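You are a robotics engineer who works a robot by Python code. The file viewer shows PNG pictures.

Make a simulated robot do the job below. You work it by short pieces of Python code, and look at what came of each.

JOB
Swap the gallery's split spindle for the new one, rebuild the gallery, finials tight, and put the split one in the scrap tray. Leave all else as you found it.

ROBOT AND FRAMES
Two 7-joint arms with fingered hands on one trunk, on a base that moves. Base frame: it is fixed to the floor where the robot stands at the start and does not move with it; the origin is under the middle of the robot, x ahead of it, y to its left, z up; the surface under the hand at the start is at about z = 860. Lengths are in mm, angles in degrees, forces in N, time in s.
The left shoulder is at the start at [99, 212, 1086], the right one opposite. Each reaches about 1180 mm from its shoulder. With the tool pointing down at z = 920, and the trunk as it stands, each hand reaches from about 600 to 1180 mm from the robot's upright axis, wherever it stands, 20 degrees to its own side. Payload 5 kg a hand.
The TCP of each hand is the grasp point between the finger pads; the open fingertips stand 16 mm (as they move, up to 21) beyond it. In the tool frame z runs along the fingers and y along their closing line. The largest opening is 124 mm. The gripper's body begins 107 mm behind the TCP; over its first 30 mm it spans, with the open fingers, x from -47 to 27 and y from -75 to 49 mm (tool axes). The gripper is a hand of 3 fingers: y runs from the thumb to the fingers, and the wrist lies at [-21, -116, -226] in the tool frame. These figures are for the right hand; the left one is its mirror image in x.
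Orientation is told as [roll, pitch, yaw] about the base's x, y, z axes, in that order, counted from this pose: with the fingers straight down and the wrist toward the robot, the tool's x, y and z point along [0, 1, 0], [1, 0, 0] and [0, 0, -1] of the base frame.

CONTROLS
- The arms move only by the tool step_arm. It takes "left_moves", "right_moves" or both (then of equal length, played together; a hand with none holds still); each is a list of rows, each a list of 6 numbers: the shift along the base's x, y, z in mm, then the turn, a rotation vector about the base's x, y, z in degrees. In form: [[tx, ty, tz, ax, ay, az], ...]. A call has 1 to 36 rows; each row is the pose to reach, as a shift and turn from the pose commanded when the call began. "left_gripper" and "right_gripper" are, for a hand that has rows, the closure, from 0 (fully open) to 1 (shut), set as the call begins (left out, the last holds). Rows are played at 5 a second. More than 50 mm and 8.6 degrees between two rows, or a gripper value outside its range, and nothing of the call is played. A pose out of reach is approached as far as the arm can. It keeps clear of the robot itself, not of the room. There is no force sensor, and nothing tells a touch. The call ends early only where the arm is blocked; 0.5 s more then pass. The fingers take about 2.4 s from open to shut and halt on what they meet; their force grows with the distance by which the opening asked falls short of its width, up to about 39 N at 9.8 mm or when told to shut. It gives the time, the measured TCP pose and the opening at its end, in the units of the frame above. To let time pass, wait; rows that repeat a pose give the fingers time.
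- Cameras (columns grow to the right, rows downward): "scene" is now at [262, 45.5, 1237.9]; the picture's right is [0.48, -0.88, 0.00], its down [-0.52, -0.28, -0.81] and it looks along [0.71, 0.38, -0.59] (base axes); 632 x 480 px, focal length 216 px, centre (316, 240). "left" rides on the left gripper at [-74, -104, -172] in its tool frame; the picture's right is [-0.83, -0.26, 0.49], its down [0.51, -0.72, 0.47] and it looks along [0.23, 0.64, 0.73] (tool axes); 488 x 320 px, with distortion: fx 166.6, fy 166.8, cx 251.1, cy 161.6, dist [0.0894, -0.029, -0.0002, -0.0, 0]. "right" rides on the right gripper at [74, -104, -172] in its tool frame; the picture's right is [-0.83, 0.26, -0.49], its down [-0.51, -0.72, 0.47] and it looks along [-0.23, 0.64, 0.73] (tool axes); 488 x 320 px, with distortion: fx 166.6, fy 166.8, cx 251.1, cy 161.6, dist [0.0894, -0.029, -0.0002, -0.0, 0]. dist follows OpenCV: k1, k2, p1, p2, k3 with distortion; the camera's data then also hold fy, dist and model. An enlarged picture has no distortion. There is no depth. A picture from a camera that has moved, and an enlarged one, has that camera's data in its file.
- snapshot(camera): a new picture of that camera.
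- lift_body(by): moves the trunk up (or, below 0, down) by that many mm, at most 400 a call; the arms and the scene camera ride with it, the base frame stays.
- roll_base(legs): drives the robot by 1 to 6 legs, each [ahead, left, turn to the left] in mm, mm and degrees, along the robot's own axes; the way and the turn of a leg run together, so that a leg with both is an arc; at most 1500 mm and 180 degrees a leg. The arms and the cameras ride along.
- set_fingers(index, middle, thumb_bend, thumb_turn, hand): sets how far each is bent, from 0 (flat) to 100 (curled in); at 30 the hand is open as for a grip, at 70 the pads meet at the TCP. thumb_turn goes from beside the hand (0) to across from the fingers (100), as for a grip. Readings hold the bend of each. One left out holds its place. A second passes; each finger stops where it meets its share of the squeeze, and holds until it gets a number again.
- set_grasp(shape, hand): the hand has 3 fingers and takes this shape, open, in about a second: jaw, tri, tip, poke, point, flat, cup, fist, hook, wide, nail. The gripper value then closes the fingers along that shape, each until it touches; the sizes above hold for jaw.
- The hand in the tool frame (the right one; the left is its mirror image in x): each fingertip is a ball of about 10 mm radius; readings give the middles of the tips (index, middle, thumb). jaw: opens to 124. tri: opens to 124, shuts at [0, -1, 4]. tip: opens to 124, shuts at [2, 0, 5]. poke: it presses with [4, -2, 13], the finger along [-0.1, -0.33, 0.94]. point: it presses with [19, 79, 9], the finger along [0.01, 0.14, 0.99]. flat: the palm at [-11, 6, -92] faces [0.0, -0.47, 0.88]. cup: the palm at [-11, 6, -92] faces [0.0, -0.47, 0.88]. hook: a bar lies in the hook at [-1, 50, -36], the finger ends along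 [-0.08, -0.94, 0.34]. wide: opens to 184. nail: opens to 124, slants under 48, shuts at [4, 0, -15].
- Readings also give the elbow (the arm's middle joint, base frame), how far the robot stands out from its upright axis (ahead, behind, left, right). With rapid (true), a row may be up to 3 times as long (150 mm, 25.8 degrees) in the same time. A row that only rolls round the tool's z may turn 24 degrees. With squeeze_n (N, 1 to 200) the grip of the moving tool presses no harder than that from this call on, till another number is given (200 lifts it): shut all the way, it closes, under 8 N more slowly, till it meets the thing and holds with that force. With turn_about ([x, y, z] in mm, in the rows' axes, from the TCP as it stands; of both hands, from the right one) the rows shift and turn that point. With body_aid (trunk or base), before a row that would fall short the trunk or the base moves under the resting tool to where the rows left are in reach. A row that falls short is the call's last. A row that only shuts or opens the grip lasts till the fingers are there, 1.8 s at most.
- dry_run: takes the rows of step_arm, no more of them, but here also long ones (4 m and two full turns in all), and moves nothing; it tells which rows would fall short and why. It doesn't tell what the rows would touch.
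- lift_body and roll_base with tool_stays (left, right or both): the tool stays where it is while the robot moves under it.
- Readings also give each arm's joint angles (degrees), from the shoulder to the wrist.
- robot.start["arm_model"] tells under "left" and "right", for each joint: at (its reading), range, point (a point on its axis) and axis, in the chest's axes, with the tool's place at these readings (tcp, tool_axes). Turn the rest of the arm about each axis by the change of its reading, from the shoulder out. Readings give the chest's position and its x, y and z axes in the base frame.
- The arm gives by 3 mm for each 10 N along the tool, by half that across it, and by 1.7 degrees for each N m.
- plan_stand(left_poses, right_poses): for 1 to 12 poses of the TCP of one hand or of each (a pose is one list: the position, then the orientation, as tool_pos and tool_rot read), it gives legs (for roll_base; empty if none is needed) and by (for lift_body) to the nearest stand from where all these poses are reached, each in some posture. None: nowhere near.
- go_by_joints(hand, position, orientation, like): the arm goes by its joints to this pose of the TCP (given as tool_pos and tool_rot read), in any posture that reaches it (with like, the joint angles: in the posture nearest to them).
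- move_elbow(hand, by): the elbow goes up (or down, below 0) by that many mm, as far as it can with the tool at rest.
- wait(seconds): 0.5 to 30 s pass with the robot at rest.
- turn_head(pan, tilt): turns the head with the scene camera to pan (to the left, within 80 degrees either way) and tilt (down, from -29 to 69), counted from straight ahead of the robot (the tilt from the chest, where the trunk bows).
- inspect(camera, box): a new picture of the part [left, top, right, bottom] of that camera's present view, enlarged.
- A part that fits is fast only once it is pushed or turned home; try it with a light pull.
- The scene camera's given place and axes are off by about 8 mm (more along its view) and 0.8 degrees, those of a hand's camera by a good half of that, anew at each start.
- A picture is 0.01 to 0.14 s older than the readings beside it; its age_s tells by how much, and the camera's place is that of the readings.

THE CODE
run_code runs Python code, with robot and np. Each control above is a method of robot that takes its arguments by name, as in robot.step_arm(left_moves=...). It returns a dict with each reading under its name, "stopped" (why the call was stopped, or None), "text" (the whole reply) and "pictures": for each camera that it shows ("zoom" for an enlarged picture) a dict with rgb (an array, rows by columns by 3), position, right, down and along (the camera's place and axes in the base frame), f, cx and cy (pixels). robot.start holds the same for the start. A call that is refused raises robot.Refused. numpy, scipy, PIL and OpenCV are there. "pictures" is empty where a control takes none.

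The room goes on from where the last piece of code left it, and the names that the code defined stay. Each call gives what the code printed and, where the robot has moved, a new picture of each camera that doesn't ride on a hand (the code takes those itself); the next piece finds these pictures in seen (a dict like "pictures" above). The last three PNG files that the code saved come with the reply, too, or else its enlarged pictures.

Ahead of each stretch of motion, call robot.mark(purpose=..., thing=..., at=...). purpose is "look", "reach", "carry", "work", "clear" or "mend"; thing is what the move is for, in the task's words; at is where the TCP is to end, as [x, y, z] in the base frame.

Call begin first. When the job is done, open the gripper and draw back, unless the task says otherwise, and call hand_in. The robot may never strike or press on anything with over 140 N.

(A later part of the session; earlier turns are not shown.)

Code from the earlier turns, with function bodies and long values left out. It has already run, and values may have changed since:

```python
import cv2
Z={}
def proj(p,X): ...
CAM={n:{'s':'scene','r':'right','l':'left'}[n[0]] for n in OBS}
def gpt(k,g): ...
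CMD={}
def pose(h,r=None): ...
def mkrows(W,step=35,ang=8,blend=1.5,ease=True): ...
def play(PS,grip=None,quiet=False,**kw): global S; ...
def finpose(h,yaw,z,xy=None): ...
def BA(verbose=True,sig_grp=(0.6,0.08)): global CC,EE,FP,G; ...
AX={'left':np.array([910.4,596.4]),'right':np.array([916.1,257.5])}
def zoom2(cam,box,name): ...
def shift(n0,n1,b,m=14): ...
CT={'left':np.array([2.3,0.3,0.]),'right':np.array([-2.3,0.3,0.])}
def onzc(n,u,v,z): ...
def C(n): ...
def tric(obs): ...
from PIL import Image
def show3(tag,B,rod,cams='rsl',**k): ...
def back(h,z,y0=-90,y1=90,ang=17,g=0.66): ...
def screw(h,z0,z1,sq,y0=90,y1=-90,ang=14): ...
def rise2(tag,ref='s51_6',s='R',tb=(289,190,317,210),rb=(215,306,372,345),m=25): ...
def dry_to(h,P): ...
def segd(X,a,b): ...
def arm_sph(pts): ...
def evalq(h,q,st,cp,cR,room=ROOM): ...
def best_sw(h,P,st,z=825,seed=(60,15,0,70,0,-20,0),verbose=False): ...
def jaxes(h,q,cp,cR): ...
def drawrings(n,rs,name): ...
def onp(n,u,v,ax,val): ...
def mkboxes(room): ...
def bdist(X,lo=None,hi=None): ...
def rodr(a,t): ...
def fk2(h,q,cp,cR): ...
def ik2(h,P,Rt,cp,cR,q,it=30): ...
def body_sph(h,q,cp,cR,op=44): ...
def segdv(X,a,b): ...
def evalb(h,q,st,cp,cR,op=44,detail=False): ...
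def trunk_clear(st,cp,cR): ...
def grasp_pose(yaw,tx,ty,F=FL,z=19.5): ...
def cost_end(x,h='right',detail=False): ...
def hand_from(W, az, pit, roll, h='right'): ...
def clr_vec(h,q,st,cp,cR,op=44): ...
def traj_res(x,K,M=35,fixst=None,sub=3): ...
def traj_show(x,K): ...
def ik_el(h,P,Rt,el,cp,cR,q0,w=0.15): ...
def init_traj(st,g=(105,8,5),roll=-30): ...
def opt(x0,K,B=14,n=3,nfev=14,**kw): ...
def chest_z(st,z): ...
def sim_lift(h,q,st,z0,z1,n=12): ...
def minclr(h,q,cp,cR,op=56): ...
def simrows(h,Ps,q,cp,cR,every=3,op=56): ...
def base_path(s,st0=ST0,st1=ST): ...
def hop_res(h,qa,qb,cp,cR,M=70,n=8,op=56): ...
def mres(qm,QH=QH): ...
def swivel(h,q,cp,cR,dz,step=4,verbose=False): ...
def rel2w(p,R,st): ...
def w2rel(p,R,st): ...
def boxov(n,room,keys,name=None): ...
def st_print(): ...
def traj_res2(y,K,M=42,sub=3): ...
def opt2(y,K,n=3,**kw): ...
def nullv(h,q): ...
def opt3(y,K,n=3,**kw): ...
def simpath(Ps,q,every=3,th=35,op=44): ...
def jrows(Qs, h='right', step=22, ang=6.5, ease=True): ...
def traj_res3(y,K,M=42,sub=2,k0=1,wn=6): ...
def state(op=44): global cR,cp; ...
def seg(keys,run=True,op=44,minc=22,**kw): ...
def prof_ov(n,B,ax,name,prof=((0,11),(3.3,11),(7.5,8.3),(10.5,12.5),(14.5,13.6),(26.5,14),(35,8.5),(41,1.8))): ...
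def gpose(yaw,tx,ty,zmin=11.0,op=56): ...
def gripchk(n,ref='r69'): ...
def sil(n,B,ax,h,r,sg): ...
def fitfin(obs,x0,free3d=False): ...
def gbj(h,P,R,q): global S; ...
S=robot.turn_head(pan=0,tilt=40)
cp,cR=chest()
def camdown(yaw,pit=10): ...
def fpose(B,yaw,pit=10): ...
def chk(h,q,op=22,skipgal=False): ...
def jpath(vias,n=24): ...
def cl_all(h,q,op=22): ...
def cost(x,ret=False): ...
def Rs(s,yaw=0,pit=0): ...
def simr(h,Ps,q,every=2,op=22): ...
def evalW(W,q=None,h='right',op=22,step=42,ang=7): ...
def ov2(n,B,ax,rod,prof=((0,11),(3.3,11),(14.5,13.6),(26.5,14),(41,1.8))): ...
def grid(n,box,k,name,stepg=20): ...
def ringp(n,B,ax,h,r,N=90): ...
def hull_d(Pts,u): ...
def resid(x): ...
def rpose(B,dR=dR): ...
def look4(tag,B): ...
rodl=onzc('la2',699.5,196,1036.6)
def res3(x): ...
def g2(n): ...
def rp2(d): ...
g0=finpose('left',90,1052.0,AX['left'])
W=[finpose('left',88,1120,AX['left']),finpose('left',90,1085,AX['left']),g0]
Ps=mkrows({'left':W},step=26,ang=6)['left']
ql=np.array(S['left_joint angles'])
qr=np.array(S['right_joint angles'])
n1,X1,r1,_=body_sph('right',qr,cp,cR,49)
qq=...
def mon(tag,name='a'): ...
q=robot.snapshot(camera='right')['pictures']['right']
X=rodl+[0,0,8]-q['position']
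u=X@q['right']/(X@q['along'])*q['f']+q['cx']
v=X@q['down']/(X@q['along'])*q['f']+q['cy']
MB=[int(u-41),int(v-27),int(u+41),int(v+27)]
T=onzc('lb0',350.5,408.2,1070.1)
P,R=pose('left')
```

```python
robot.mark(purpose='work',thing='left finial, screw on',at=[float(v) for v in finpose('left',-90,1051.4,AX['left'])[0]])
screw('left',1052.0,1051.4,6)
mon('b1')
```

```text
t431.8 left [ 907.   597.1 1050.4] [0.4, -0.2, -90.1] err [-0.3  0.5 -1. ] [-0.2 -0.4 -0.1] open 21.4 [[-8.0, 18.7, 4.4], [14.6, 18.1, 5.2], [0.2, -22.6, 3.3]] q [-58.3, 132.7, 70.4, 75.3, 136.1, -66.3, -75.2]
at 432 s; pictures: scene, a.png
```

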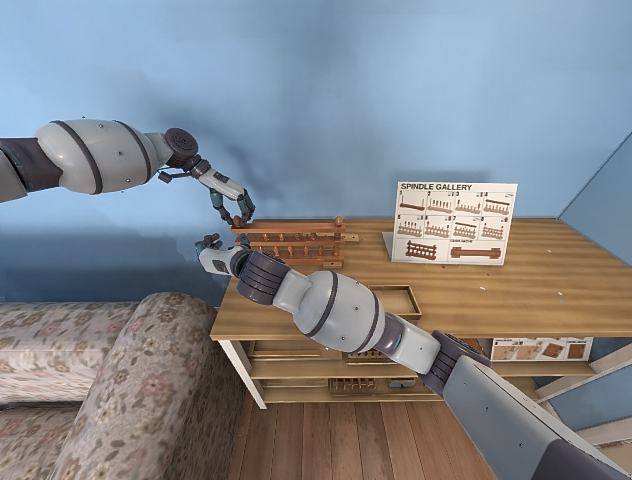

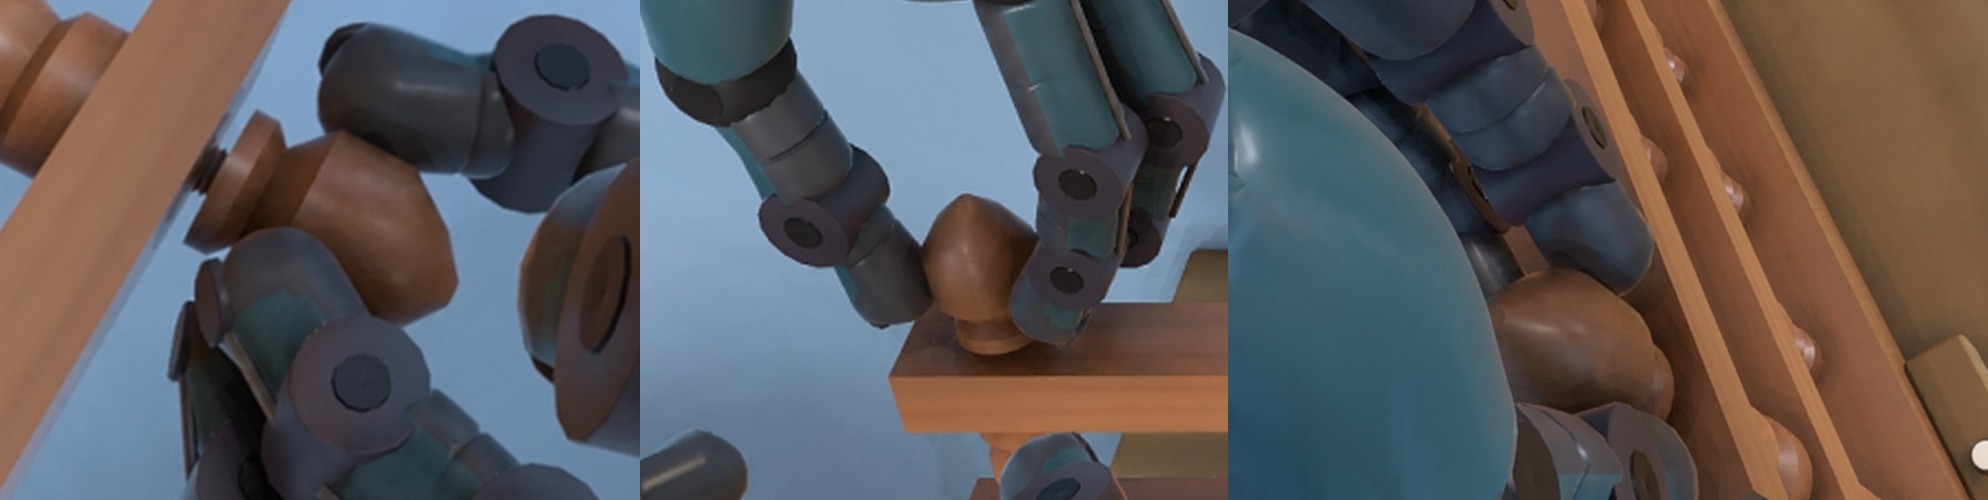

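```python
def tm(a,b,box,m=14,k=4):
    A=cv2.resize(Z[a]['rgb'],None,fx=k,fy=k,interpolation=cv2.INTER_CUBIC);B=cv2.resize(Z[b]['rgb'],None,fx=k,fy=k,interpolation=cv2.INTER_CUBIC)
    x0,y0,x1,y1=[v*k for v in box];mm=m*k;X0,Y0=max(0,x0-mm),max(0,y0-mm)
    M=cv2.matchTemplate(B[Y0:y1+mm,X0:x1+mm],A[y0:y1,x0:x1],cv2.TM_CCOEFF_NORMED);j,i=np.unravel_index(M.argmax(),M.shape);return np.array([i+X0-x0,j+Y0-y0])/k,round(float(M.max()),2)
def sink(tag,ref='b0'):
    q=C('r'+ref);kk=(proj(q,rodl+[0,0,1])-proj(q,rodl))/2
    a=tm('r'+ref,'r'+tag,(205,90,228,112));t=tm('r'+ref,'r'+tag,(290,165,314,198));b=tm('r'+ref,'r'+tag,(170,8,238,52))
    f=lambda d:(round(float(d@kk/(kk@kk)),2),round(float(np.cross(kk,d)/(kk@kk)),2))
    print(tag,'base',f(a[0]-b[0]),a[1],'tip',f(t[0]-b[0]),t[1],'rail',f(b[0]),b[1])
sink('b1');Image.fromarray(Z['rb1']['rgb']).resize((976,642),Image.LANCZOS).save('a.png')
```

```text
b1 base (-0.61, -0.03) 1.0 tip (-0.68, 0.0) 0.99 rail (0.41, -0.38) 1.0
at 432 s; pictures: a.png
```

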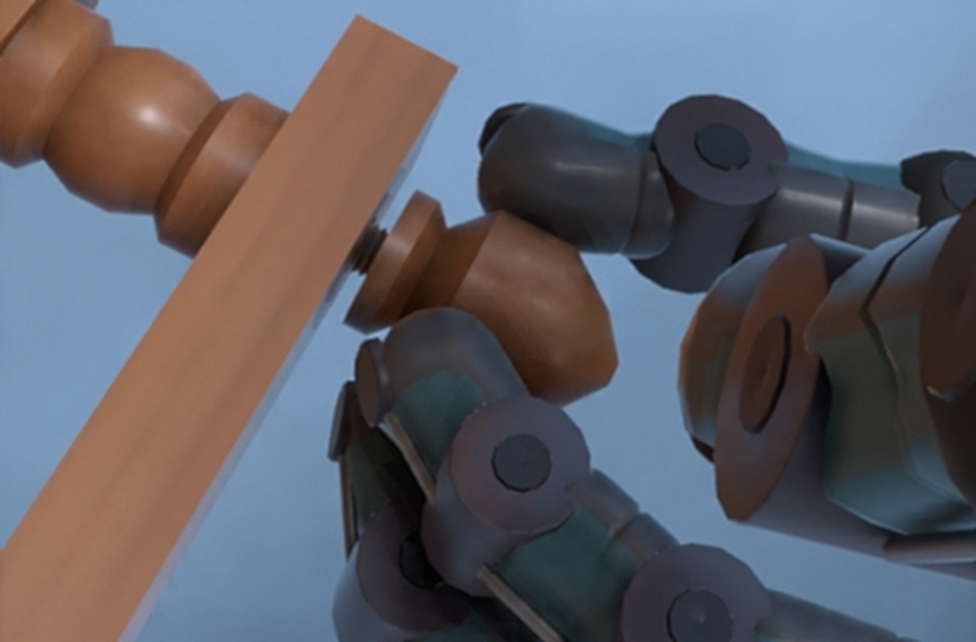

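```python
z=1051.4
for k,sq in((2,9),(3,12),(4,14)):
    back('left',z);screw('left',z,z-.55,sq);z-=.55
    mon('b%d'%k);sink('b%d'%k)
```

```text
t441.0 left [ 906.7  596.4 1051.6] [0.1, -0.3, -90.1] err [-0.6  -0.2   0.75] [-0.3 -0.1 -0.1] open 18.6 [[-9.3, 15.5, 5.0], [15.5, 18.1, 5.1], [-1.5, -21.8, 3.4]] q [-58.0, 132.7, 70.4, 75.3, 136.3, -66.7, -75.0]
b2 base (-1.13, -0.03) 1.0 tip (-1.19, 0.01) 0.99 rail (-0.04, -0.24) 1.0
t450.6 left [ 906.  598. 1050.] [0.2, -0.2, -90.0] err [-1.3  1.4 -0.3] [-0.2 -0.2  0. ] open 17.0 [[-9.2, 17.2, 4.3], [15.7, 18.1, 4.6], [-1.3, -20.0, 4.0]] q [-58.8, 132.9, 70.4, 75.0, 136.2, -66.4, -75.3]
b3 base (-1.7, 0.01) 0.99 tip (-1.77, 0.04) 0.99 rail (0.07, 0.14) 1.0
t460.2 left [ 904.7  597.8 1050.1] [-0.1, -0.1, -90.0] err [-2.6   1.2   0.35] [-0.1  0.1 -0. ] open 18.8 [[-9.1, 17.2, 4.8], [16.3, 17.6, 4.7], [-1.2, -20.1, 3.4]] q [-57.4, 132.9, 69.5, 75.3, 136.8, -66.5, -75.0]
b4 base (-2.28, 0.04) 0.98 tip (-2.35, 0.08) 0.99 rail (-0.07, 0.2) 1.0
at 460 s; pictures: scene, a.png
```

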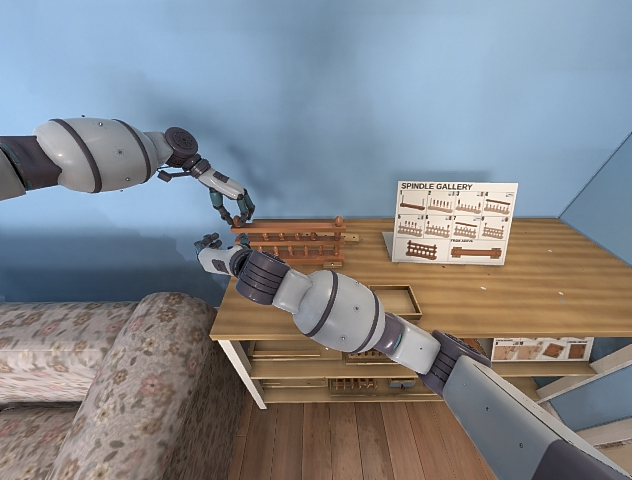

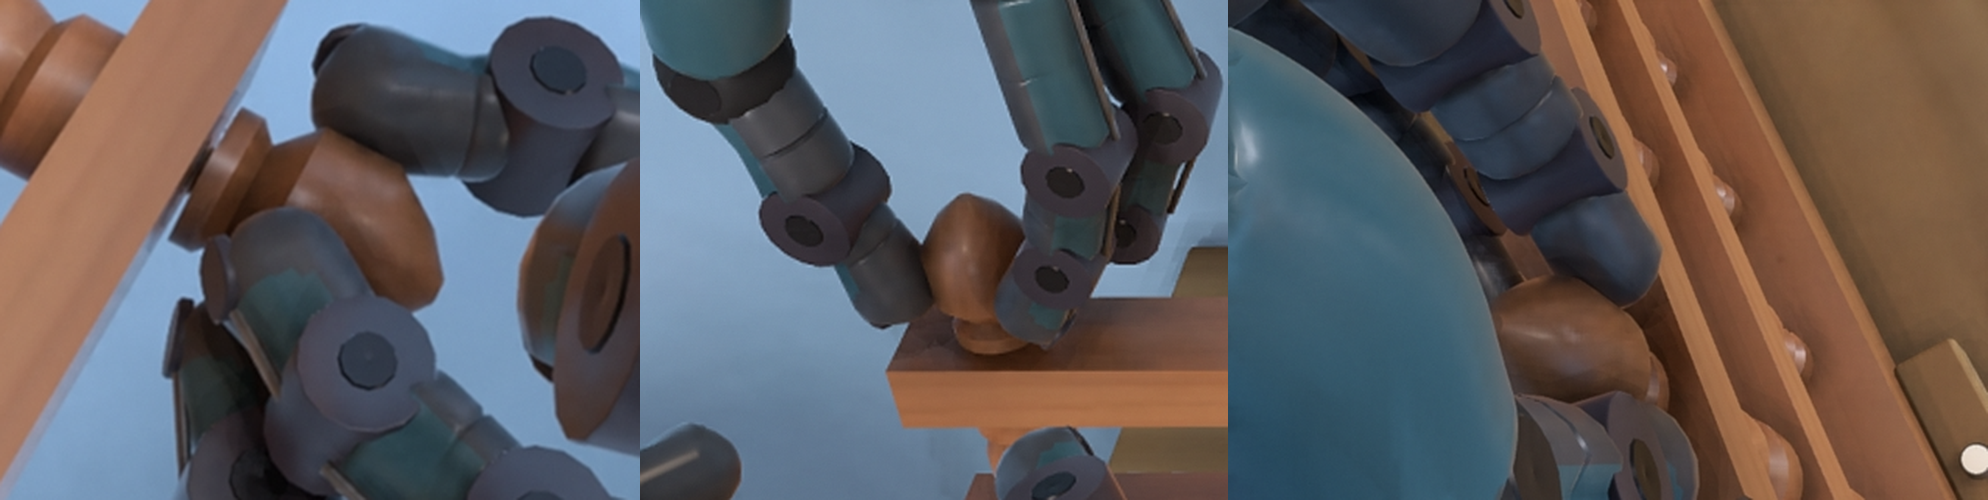

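```python
CT['left']=np.array([3.6,0.7,0.])
for k,sq in((5,14),(6,16),(7,20)):
    back('left',z);screw('left',z,z-.55,sq);z-=.55
    mon('b%d'%k);sink('b%d'%k)
print(z)
```

```text
t470.1 left [ 905.3  598.  1048.3] [0.1, -0.1, -90.1] err [-1.3  1.1 -0.9] [-0.1 -0.1 -0.1] open 20.1 [[-9.1, 16.8, 3.7], [14.7, 19.3, 4.1], [-1.4, -19.3, 3.1]] q [-59.3, 132.6, 71.5, 75.2, 135.3, -66.7, -74.8]
b5 base (-2.83, -0.02) 0.96 tip (-2.9, 0.01) 0.99 rail (-0.03, 0.1) 1.0
t479.4 left [ 904.4  597.2 1047. ] [0.2, -0.2, -90.3] err [-2.2   0.3  -1.65] [-0.2 -0.2 -0.3] open 18.1 [[-8.9, 15.9, 3.4], [15.8, 18.0, 4.1], [-1.2, -20.1, 2.6]] q [-59.3, 132.8, 70.5, 75.1, 136.1, -66.3, -75.6]
b6 base (-3.27, -0.05) 0.94 tip (-3.38, -0.09) 0.99 rail (-0.1, -0.03) 0.99
t489.4 left [ 904.4  597.  1046.6] [-0.2, -0.2, -90.0] err [-2.2  0.1 -1.5] [-0.2  0.2 -0. ] open 17.6 [[-7.8, 13.1, 4.0], [16.6, 16.3, 3.6], [-4.3, -15.4, 2.1]] q [-60.0, 132.5, 72.5, 75.2, 134.7, -67.1, -74.3]
b7 base (-4.12, -0.05) 0.9 tip (-4.09, -0.15) 0.96 rail (-0.13, 0.41) 1.0
1048.1000000000004
at 489 s; pictures: scene, a.png
```

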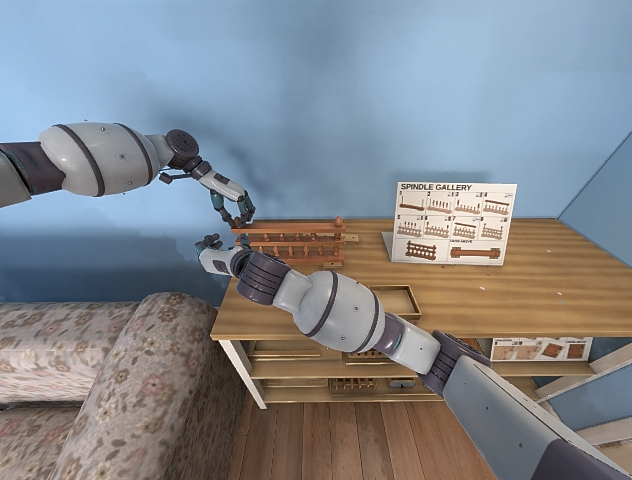

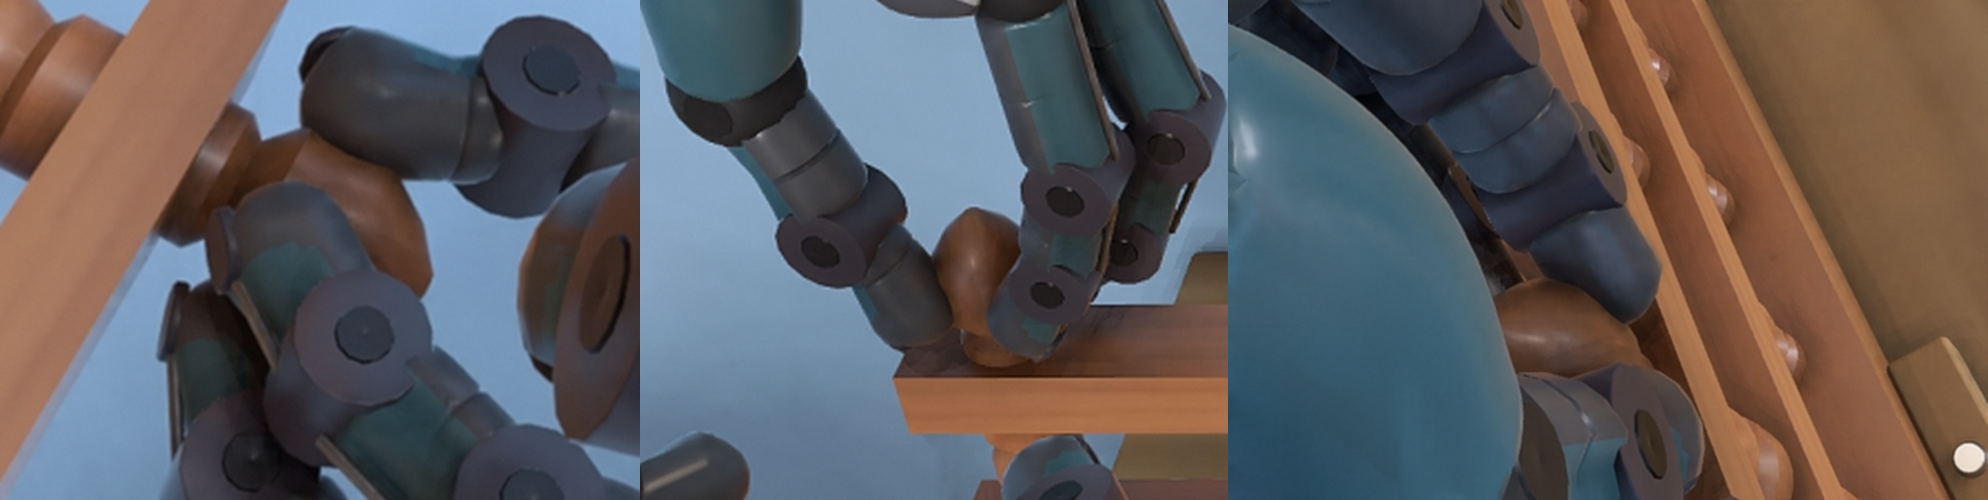

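```python
CT['left']=np.array([1.8,0.6,0.]);z=1048.7
back('left',z);mon('b7o');sink('b7o')
screw('left',z,z-.4,24);z-=.4
mon('b8');sink('b8')
```

```text
b7o base (-3.99, -0.12) 0.91 tip (-4.02, -0.19) 1.0 rail (0.44, -0.48) 1.0
t498.9 left [ 908.1  596.5 1048.5] [-0.1, -0.3, -90.1] err [-0.3 -0.3  0.2] [-0.3  0.1 -0.1] open 16.4 [[-8.4, 17.7, 5.1], [16.2, 16.5, 4.2], [-1.9, -20.2, 3.3]] q [-58.5, 133.1, 69.9, 74.7, 136.7, -66.5, -75.5]
b8 base (-4.09, -0.49) 0.9 tip (-4.06, -0.42) 0.99 rail (-0.07, 0.2) 1.0
at 499 s; pictures: scene, a.png
```

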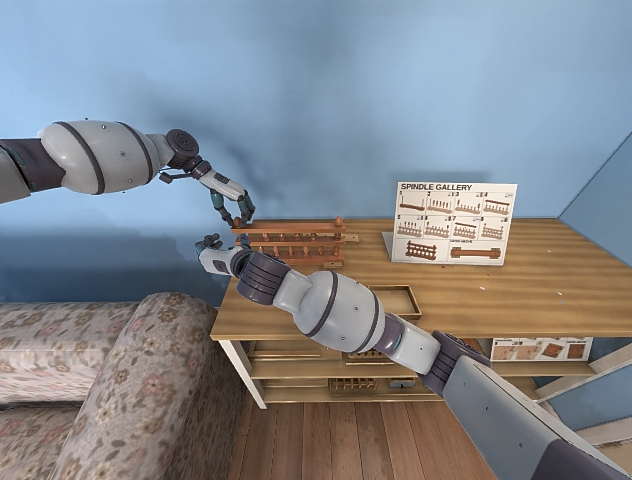

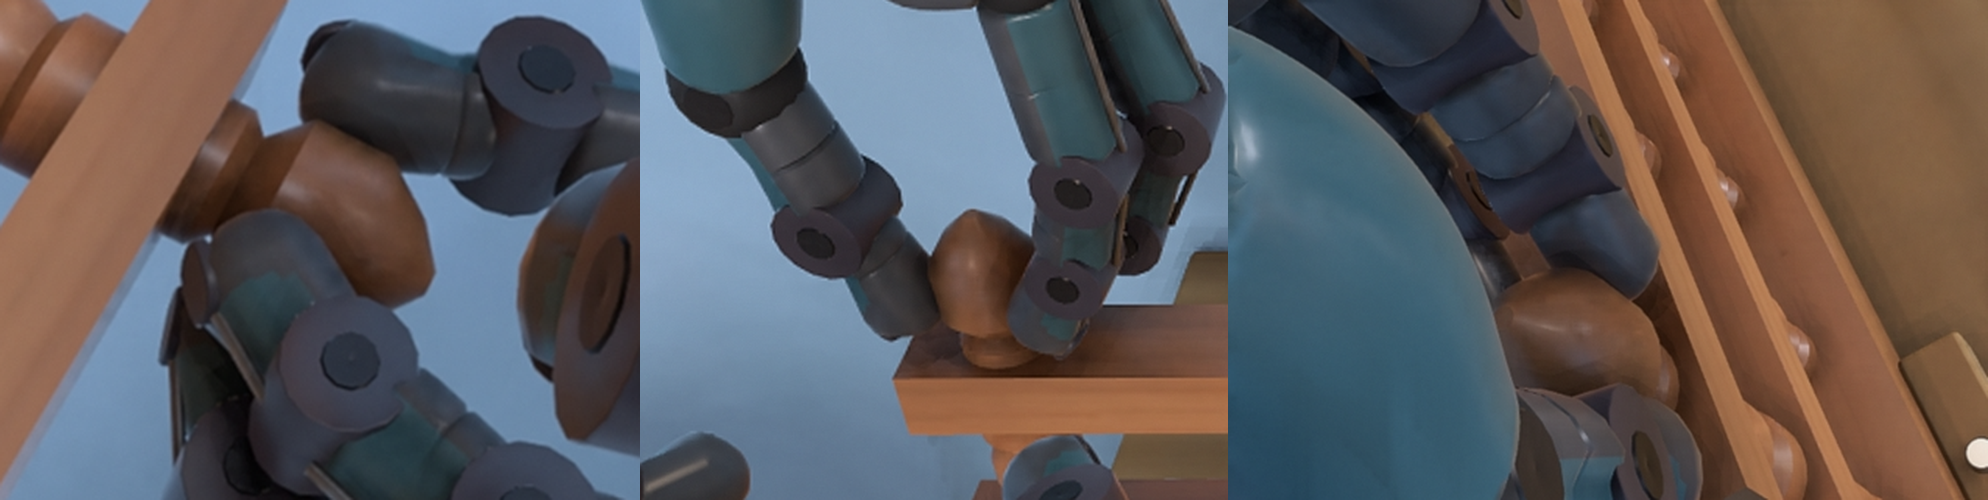

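```python
def enh(n,box,k=4,s=6,g=7):
    im=Z[n]['rgb'][box[1]:box[3],box[0]:box[2]].astype(np.float32);y=np.log(im[...,0]+5);hp=cv2.GaussianBlur(y,(0,0),.9)-cv2.GaussianBlur(y,(0,0),s)
    return cv2.resize(np.clip(128+hp*128*g,0,255).astype(np.uint8),None,fx=k,fy=k,interpolation=cv2.INTER_CUBIC)
bx=(200,90,320,215)
Image.fromarray(np.vstack([np.hstack([enh('r'+t,bx) for t in('b0','b2','b4','b6')]),np.hstack([enh('r'+t,bx) for t in('b5','b7','b7o','b8')])])).save('a.png')
bx=(225,180,340,305)
Image.fromarray(np.vstack([np.hstack([enh(t+'L',(290,170,410,320),k=3) for t in('b0','b2','b4','b6')]),np.hstack([enh(t+'L',(290,170,410,320),k=3) for t in('b5','b7','b7o','b8')])])).save('b.png')
```

```text
at 499 s; pictures: a.png, b.png
```

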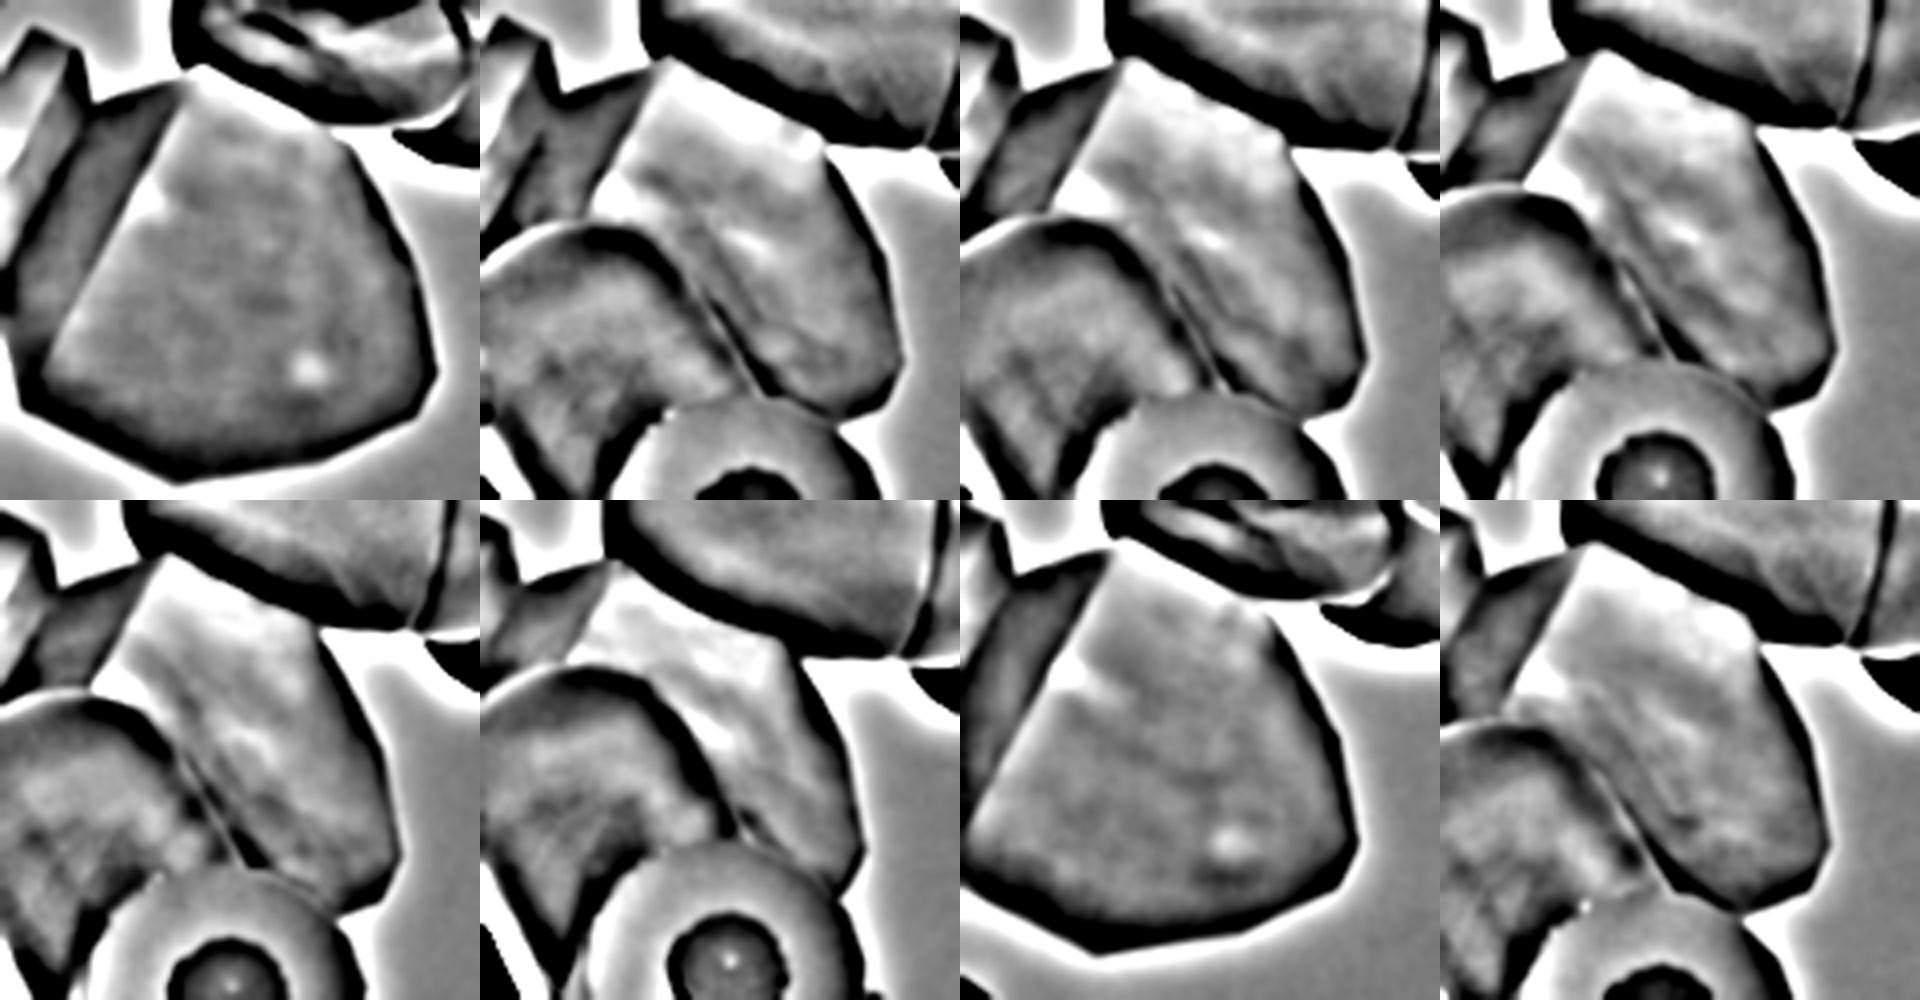

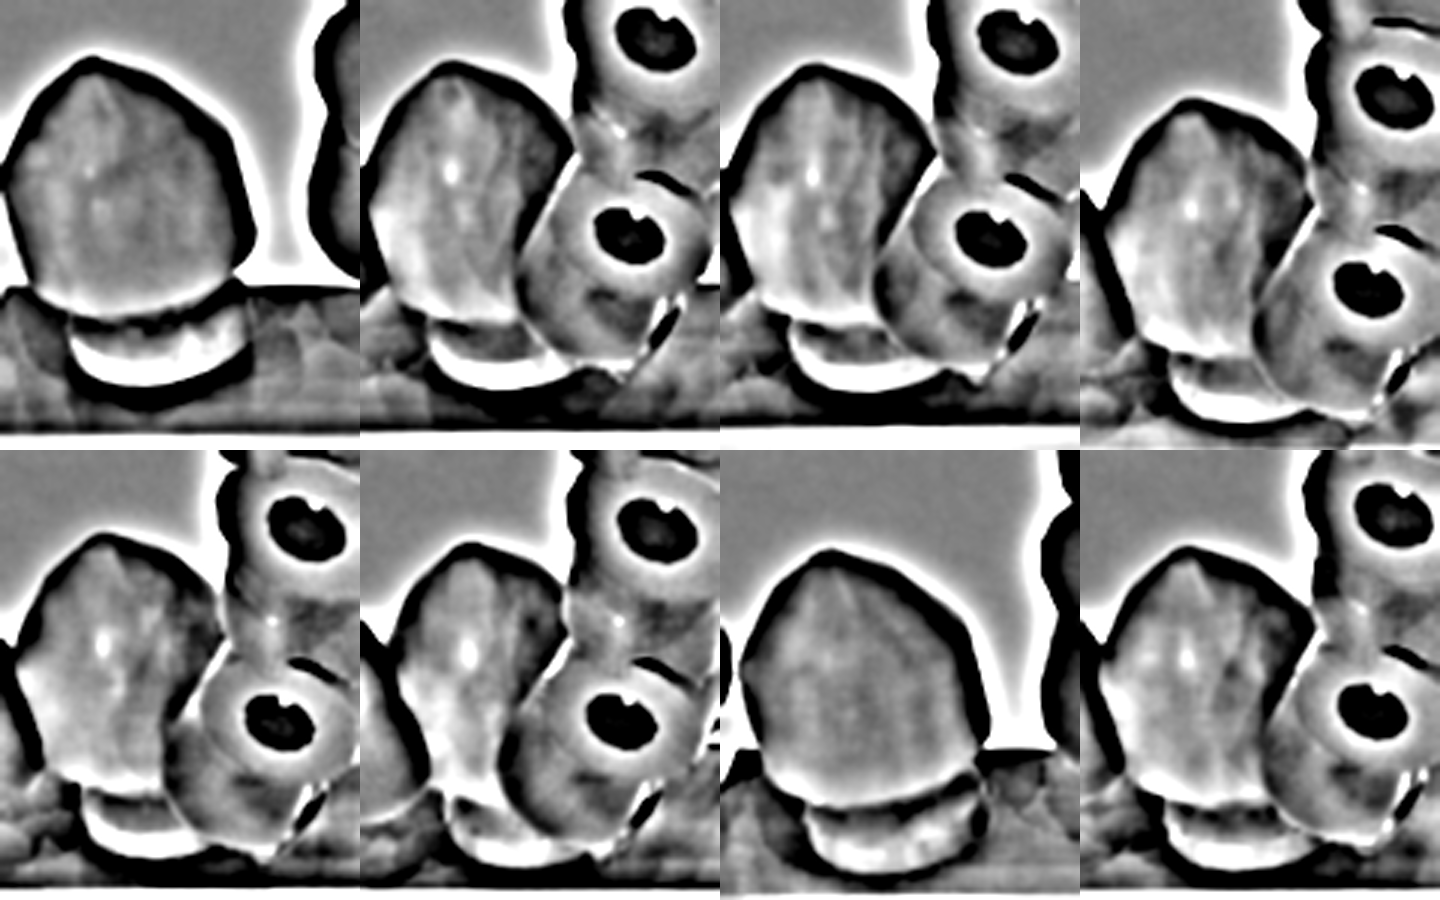

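```python
def enh2(n,box,k=3,s=9,g=9,s0=1.2):
    im=Z[n]['rgb'][box[1]:box[3],box[0]:box[2]].astype(np.float32)
    m=((im[...,0]>im[...,2]*1.15)&(im[...,0]>45)).astype(np.float32);m=cv2.erode(m,np.ones((3,3)))
    y=np.log(np.maximum(im[...,0]-im[...,2]*.8,1))
    f=lambda sg:cv2.GaussianBlur(y*m,(0,0),sg)/np.maximum(cv2.GaussianBlur(m,(0,0),sg),1e-3)
    hp=(f(s0)-f(s))*m
    return cv2.resize(np.clip(128+hp*128*g,0,255).astype(np.uint8),None,fx=k,fy=k,interpolation=cv2.INTER_CUBIC)
bx=(160,160,310,310)
Image.fromarray(np.vstack([np.hstack([enh2('l'+t,bx,s=7) for t in('b1','b3','b5','b7')]),np.hstack([enh2('l'+t,bx,s=7) for t in('b2','b4','b6','b8')])])).save('a.png')
bx=(200,90,320,215)
Image.fromarray(np.vstack([np.hstack([enh2('r'+t,bx,k=4,s=6) for t in('b1','b3','b5','b7o')]),np.hstack([enh2('r'+t,bx,k=4,s=6) for t in('b0','b4','b6','b8')])])).save('b.png')
```

```text
at 499 s; pictures: a.png, b.png
```

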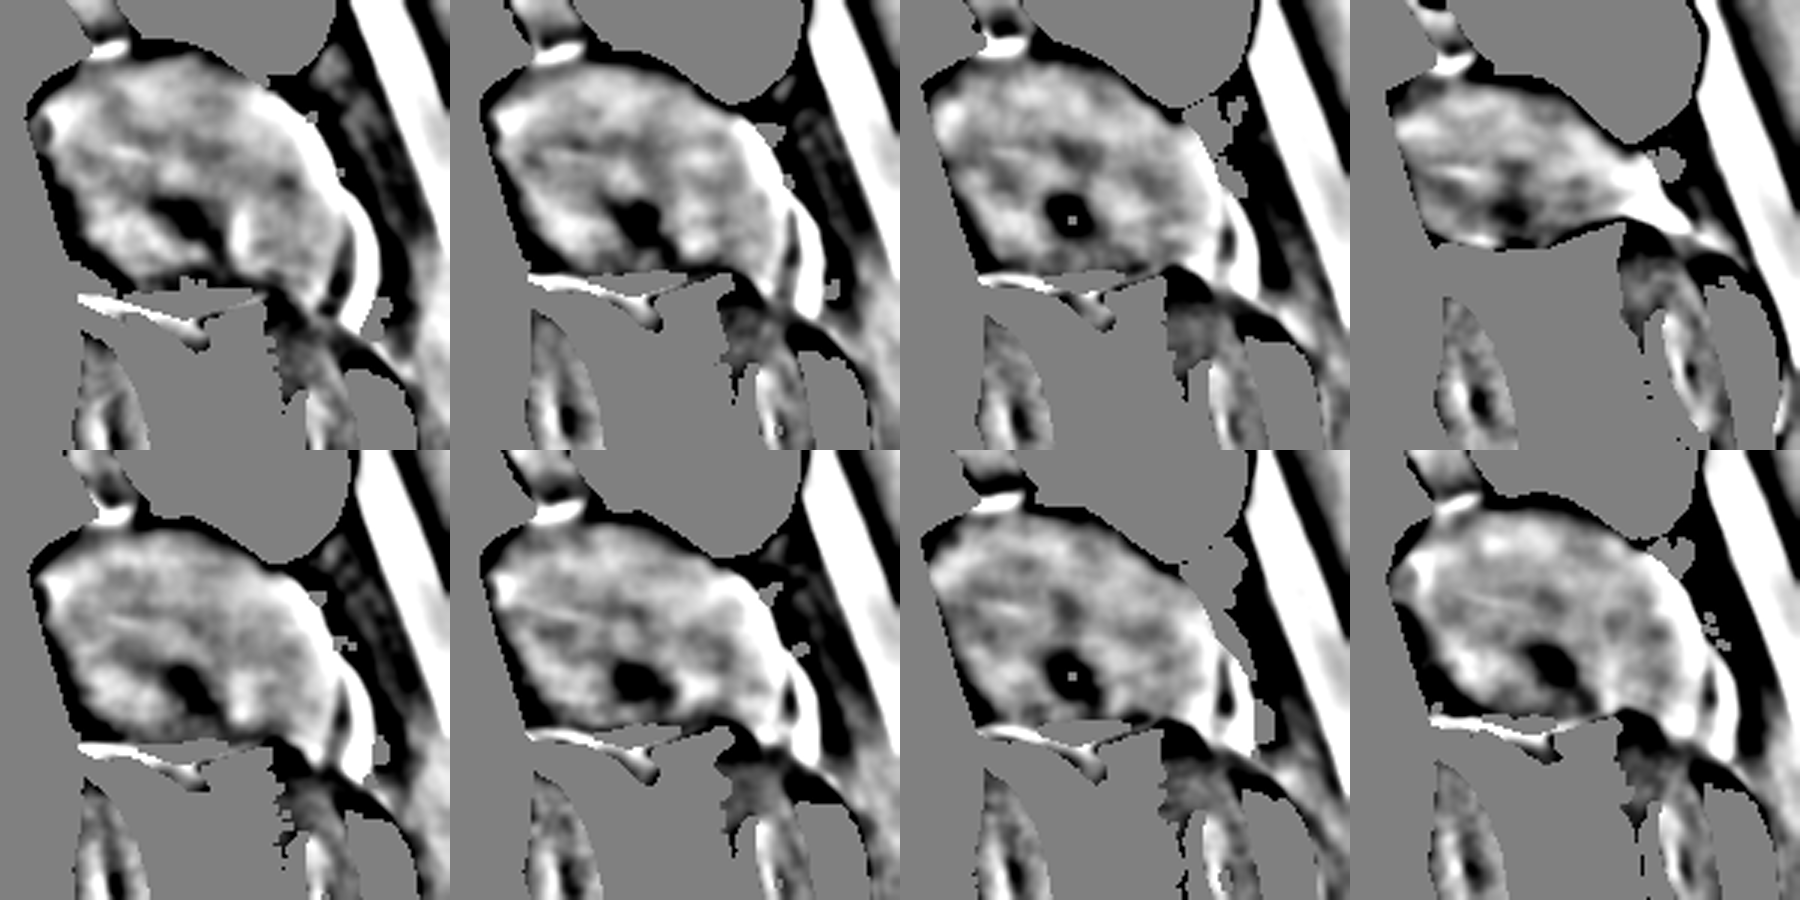

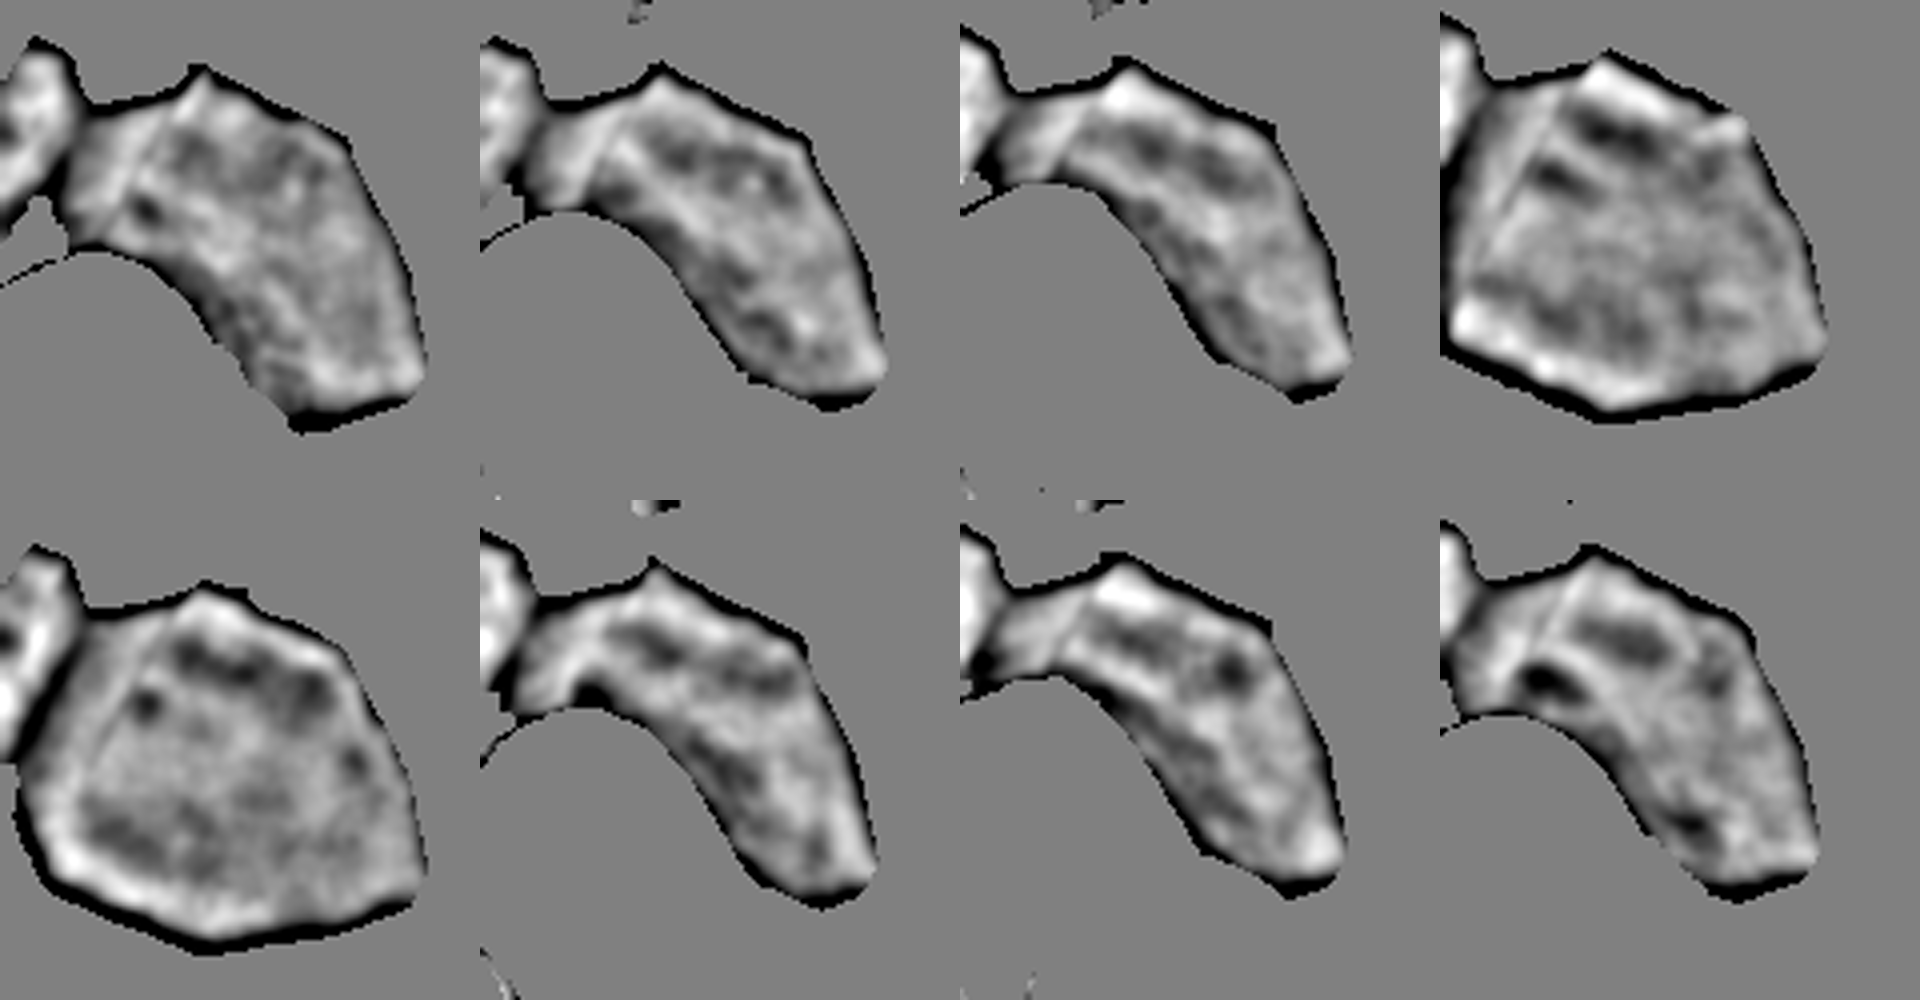

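```python
q=C('rb0');kk=(proj(q,rodl+[0,0,1])-proj(q,rodl))/2
f=lambda d:np.round([d@kk/(kk@kk),np.cross(kk,d)/(kk@kk)],2)
for t in('b1','b2','b3','b4','b5','b6','b7','b7o','b8'):
    rl=tm('rb0','r'+t,(170,8,238,52),k=6);sp=tm('rb0','r'+t,(50,15,135,55),k=6,m=6);sp2=tm('rb0','r'+t,(8,60,80,115),k=6,m=6);tp=tm('rb0','r'+t,(290,165,314,198),k=6)
    print(t,'rail',f(rl[0]),'rail-sp',f(rl[0]-sp[0]),f(rl[0]-sp2[0]),'tip-sp',f(tp[0]-sp[0]),sp[1],sp2[1])
Image.fromarray(np.hstack([Z['b0L']['rgb'],Z['b8L']['rgb'],Z['s5aL']['rgb']])).save('a.png')
```

```text
b1 rail [ 0.43 -0.39] rail-sp [0.02 0.05] [-0.02  0.07] tip-sp [-0.66  0.05] 1.0 1.0
b2 rail [-0.02 -0.27] rail-sp [-0.05  0.02] [-0.07  0.09] tip-sp [-1.25  0.12] 1.0 1.0
b3 rail [0.05 0.09] rail-sp [-0.05  0.02] [-0.09  0.05] tip-sp [-1.77  0.1 ] 1.0 1.0
b4 rail [-0.11  0.23] rail-sp [-0.02  0.07] [-0.07  0.09] tip-sp [-2.34  0.1 ] 1.0 1.0
b5 rail [-0.04  0.14] rail-sp [0.02 0.16] [0.   0.23] tip-sp [-2.89  0.15] 1.0 1.0
b6 rail [-0.09 -0.07] rail-sp [-0.16  0.14] [-0.14  0.18] tip-sp [-3.54  0.08] 1.0 1.0
b7 rail [-0.11  0.46] rail-sp [0.   0.23] [-0.02  0.3 ] tip-sp [-4.11 -0.03] 1.0 1.0
b7o rail [ 0.45 -0.46] rail-sp [-0.16  0.25] [-0.16  0.36] tip-sp [-4.25  0.04] 1.0 1.0
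b8 rail [-0.07  0.2 ] rail-sp [-0.32  0.39] [-0.29  0.43] tip-sp [-4.36 -0.07] 1.0 1.0
at 499 s; pictures: a.png
```

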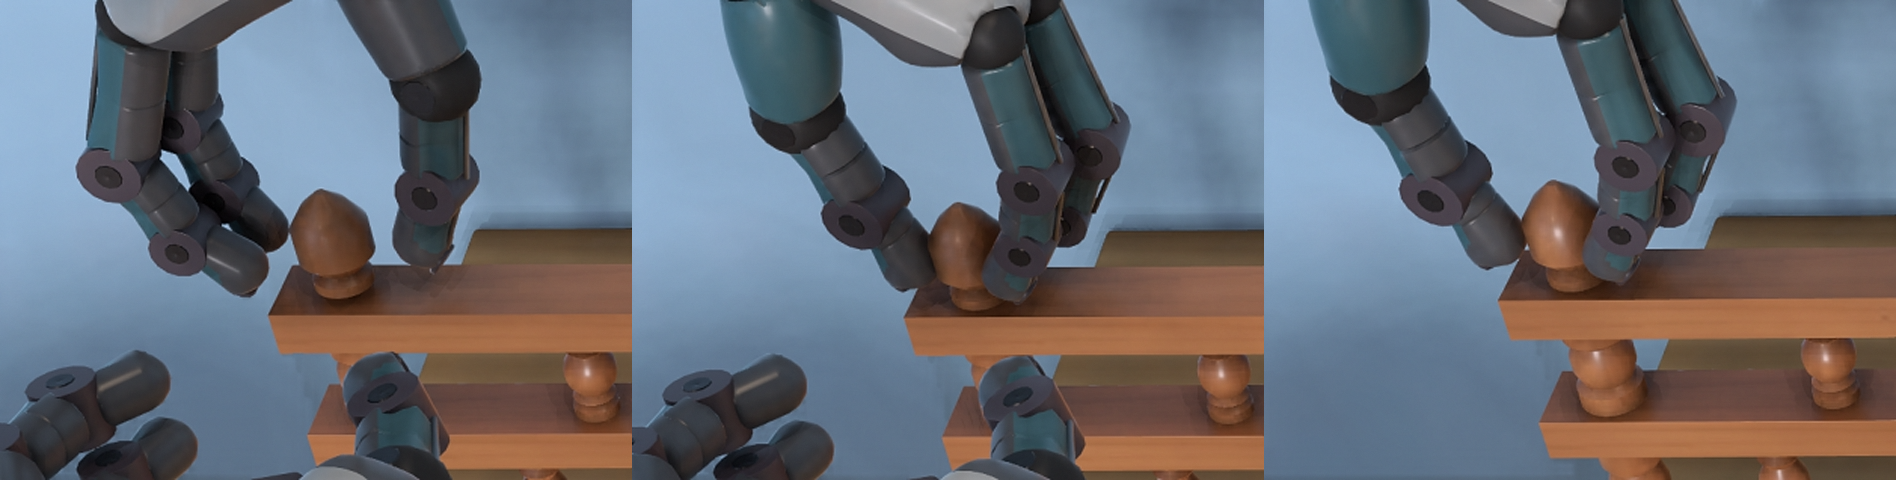

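```python
def riseL(tag,m=45):
    s_='L';a=shift('s5aL',tag+'L',(277,172,303,192),m);b=shift('s5aL',tag+'L',(225,302,290,350),m)
    T=gpt('finL',G);K=gpt('topLft',G)-[0,0,8];q0_,q1_=C('s5aL'),C(tag+'L')
    pred=(proj(q1_,T)-proj(q0_,T))-(proj(q1_,K)-proj(q0_,K));k=proj(q1_,T+[0,0,1])-proj(q1_,T);d=a[0]-b[0]-pred
    return round(float(d[1]/k[1]),2),round(float(d[0]),1),a[1],b[1]
for t in('b0','b1','b2','b3','b4','b5','b6','b7','b7o','b8'): print(t,riseL(t))
print([k for k in Z if k.endswith('L')])
```

```text
Traceback (most recent call last):
  File "code204", line 6, in <module>
    for t in('b0','b1','b2','b3','b4','b5','b6','b7','b7o','b8'): print(t,riseL(t))
                                                                          ~~~~~^^^
  File "code204", line 3, in riseL
    T=gpt('finL',G);K=gpt('topLft',G)-[0,0,8];q0_,q1_=C('s5aL'),C(tag+'L')
                                                                ~^^^^^^^^^
  File "code42", line 3, in C
    def C(n): return corr(Z[n],CC[CAM.get(n) or {'s':'scene','r':'right','l':'left'}[n[0]]],EE.get(GRP.get(n)))
                                                ~~~~~~~~~~~~~~~~~~~~~~~~~~~~~~~~~~~~^^^^^^
KeyError: 'b'
at 499 s; pictures: none, as the robot has not moved
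```

```python
for k in list(Z):
    if k[0]=='b' and k.endswith('L'): CAM[k]='scene'
for t in('b0','b1','b2','b3','b4','b5','b6','b7','b7o','b8'): print(t,riseL(t))
print([k for k in Z if k.endswith('L')])
for k in Z:
    if k.endswith('L') and k[0]=='s' and Z[k]['rgb'].shape==Z['s5aL']['rgb'].shape:
        try: print(k,riseL(k[:-1]))
        except Exception as e: print(k,'x')
```

```text
b0 (3.59, -1.2, 0.687, 0.992)
b1 (3.07, -0.7, 0.894, 0.994)
b2 (2.66, -1.1, 0.902, 0.994)
b3 (2.07, -0.7, 0.906, 0.995)
b4 (1.47, 0.3, 0.856, 0.995)
b5 (0.88, -0.1, 0.895, 0.995)
b6 (0.21, 0.2, 0.889, 0.995)
b7 (-0.58, 0.7, 0.802, 0.995)
b7o (-9.69, 0.3, 0.675, 0.993)
b8 (-0.87, -0.3, 0.872, 0.995)
['s0L', 's1L', 's3L', 's4L', 's5aL', 's5bL', 's6L', 's7L', 's8L', 's9L', 's10L', 's11_3L', 's12L', 's13_4L', 's13_5L', 's13_6L', 's13_7L', 's13_8L', 's13_9L', 's14aL', 's14L', 's16L', 's17L', 's50aL', 's50L', 's51_2L', 's51_3L', 's51_4L', 's51_5L', 's51_6L', 's51_7L', 's51_8L', 's51_9L', 's51_9bL', 's51_10L', 's53L', 'b0L', 'b1L', 'b2L', 'b3L', 'b4L', 'b5L', 'b6L', 'b7L', 'b7oL', 'b8L']
s0L (-7.88, -61.8, 0.759, 0.697)
s1L (1.89, 4.7, 0.67, 0.705)
s3L (-17.51, 32.7, 0.548, 0.569)
s4L (-20.86, 28.4, 0.53, 0.553)
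s5aL (-0.0, 0.0, 1.0, 1.0)
s5bL (13.87, 9.9, 0.769, 0.999)
s6L (0.22, -0.2, 0.954, 0.999)
s7L (0.49, -0.7, 0.983, 0.999)
s8L (0.65, 1.9, 0.85, 0.998)
s9L (0.75, 1.1, 0.898, 0.999)
s10L (0.94, -0.5, 0.983, 0.999)
s11_3L (-4.1, -53.6, 0.78, 0.999)
s12L (1.61, -0.8, 0.974, 0.999)
s13_4L (2.09, -1.2, 0.953, 0.999)
s13_5L (2.57, -1.7, 0.933, 0.995)
s13_6L (3.23, -2.3, 0.96, 0.997)
s13_7L (3.95, -2.9, 0.958, 0.999)
s13_8L (4.39, -1.1, 0.836, 0.998)
s13_9L (-0.23, -55.7, 0.809, 0.997)
s14aL (15.0, -59.1, 0.759, 0.998)
s14L (10.86, -52.6, 0.321, 0.997)
s16L (9.35, -54.4, 0.276, 0.999)
s17L (11.31, 30.6, 0.323, 0.999)
s50aL (3.99, -60.9, 0.64, 0.999)
s50L (1.75, -55.6, 0.494, 0.998)
s51_2L (4.08, -57.9, 0.618, 0.999)
s51_3L (2.34, -57.3, 0.599, 0.998)
s51_4L (2.72, -56.6, 0.563, 0.998)
s51_5L (2.53, -56.0, 0.609, 0.998)
s51_6L (2.8, -56.4, 0.626, 0.998)
s51_7L (3.82, -55.7, 0.568, 0.999)
s51_8L (1.38, -56.4, 0.62, 0.998)
s51_9L (1.63, -61.0, 0.63, 0.998)
s51_9bL (0.76, -58.2, 0.618, 0.998)
s51_10L (1.3, -51.8, 0.606, 0.998)
s53L (1.89, -57.7, 0.603, 0.999)
at 499 s; pictures: none, as the robot has not moved
```

```python
back('left',1048.6,y0=-90,y1=0)
screw('left',1048.6,1048.4,36,y0=0,y1=-90,ang=10)
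mon('b9');sink('b9');CAM['b9L']='scene';print(riseL('b9'))
t='b9';rl=tm('rb0','r'+t,(170,8,238,52),k=6);sp=tm('rb0','r'+t,(50,15,135,55),k=6,m=6);tp=tm('rb0','r'+t,(290,165,314,198),k=6);print('rail',f(rl[0]),'rail-sp',f(rl[0]-sp[0]),'tip-sp',f(tp[0]-sp[0]))
```

```text
t506.0 left [ 907.8  595.9 1048.9] [-0.1, -0.3, -90.0] err [-0.6 -0.9  0.5] [-0.3  0.1 -0. ] open 13.9 [[-8.8, 16.9, 4.4], [16.6, 14.2, 3.6], [-1.3, -21.3, 2.9]] q [-59.4, 133.3, 70.5, 74.1, 136.6, -66.7, -75.6]
b9 base (-4.09, -0.49) 0.9 tip (-4.02, -0.53) 0.99 rail (-0.2, 0.1) 1.0
(-0.97, -0.2, 0.825, 0.993)
rail [-0.25  0.07] rail-sp [-0.38  0.37] tip-sp [-4.39 -0.12]
at 506 s; pictures: scene, a.png
```

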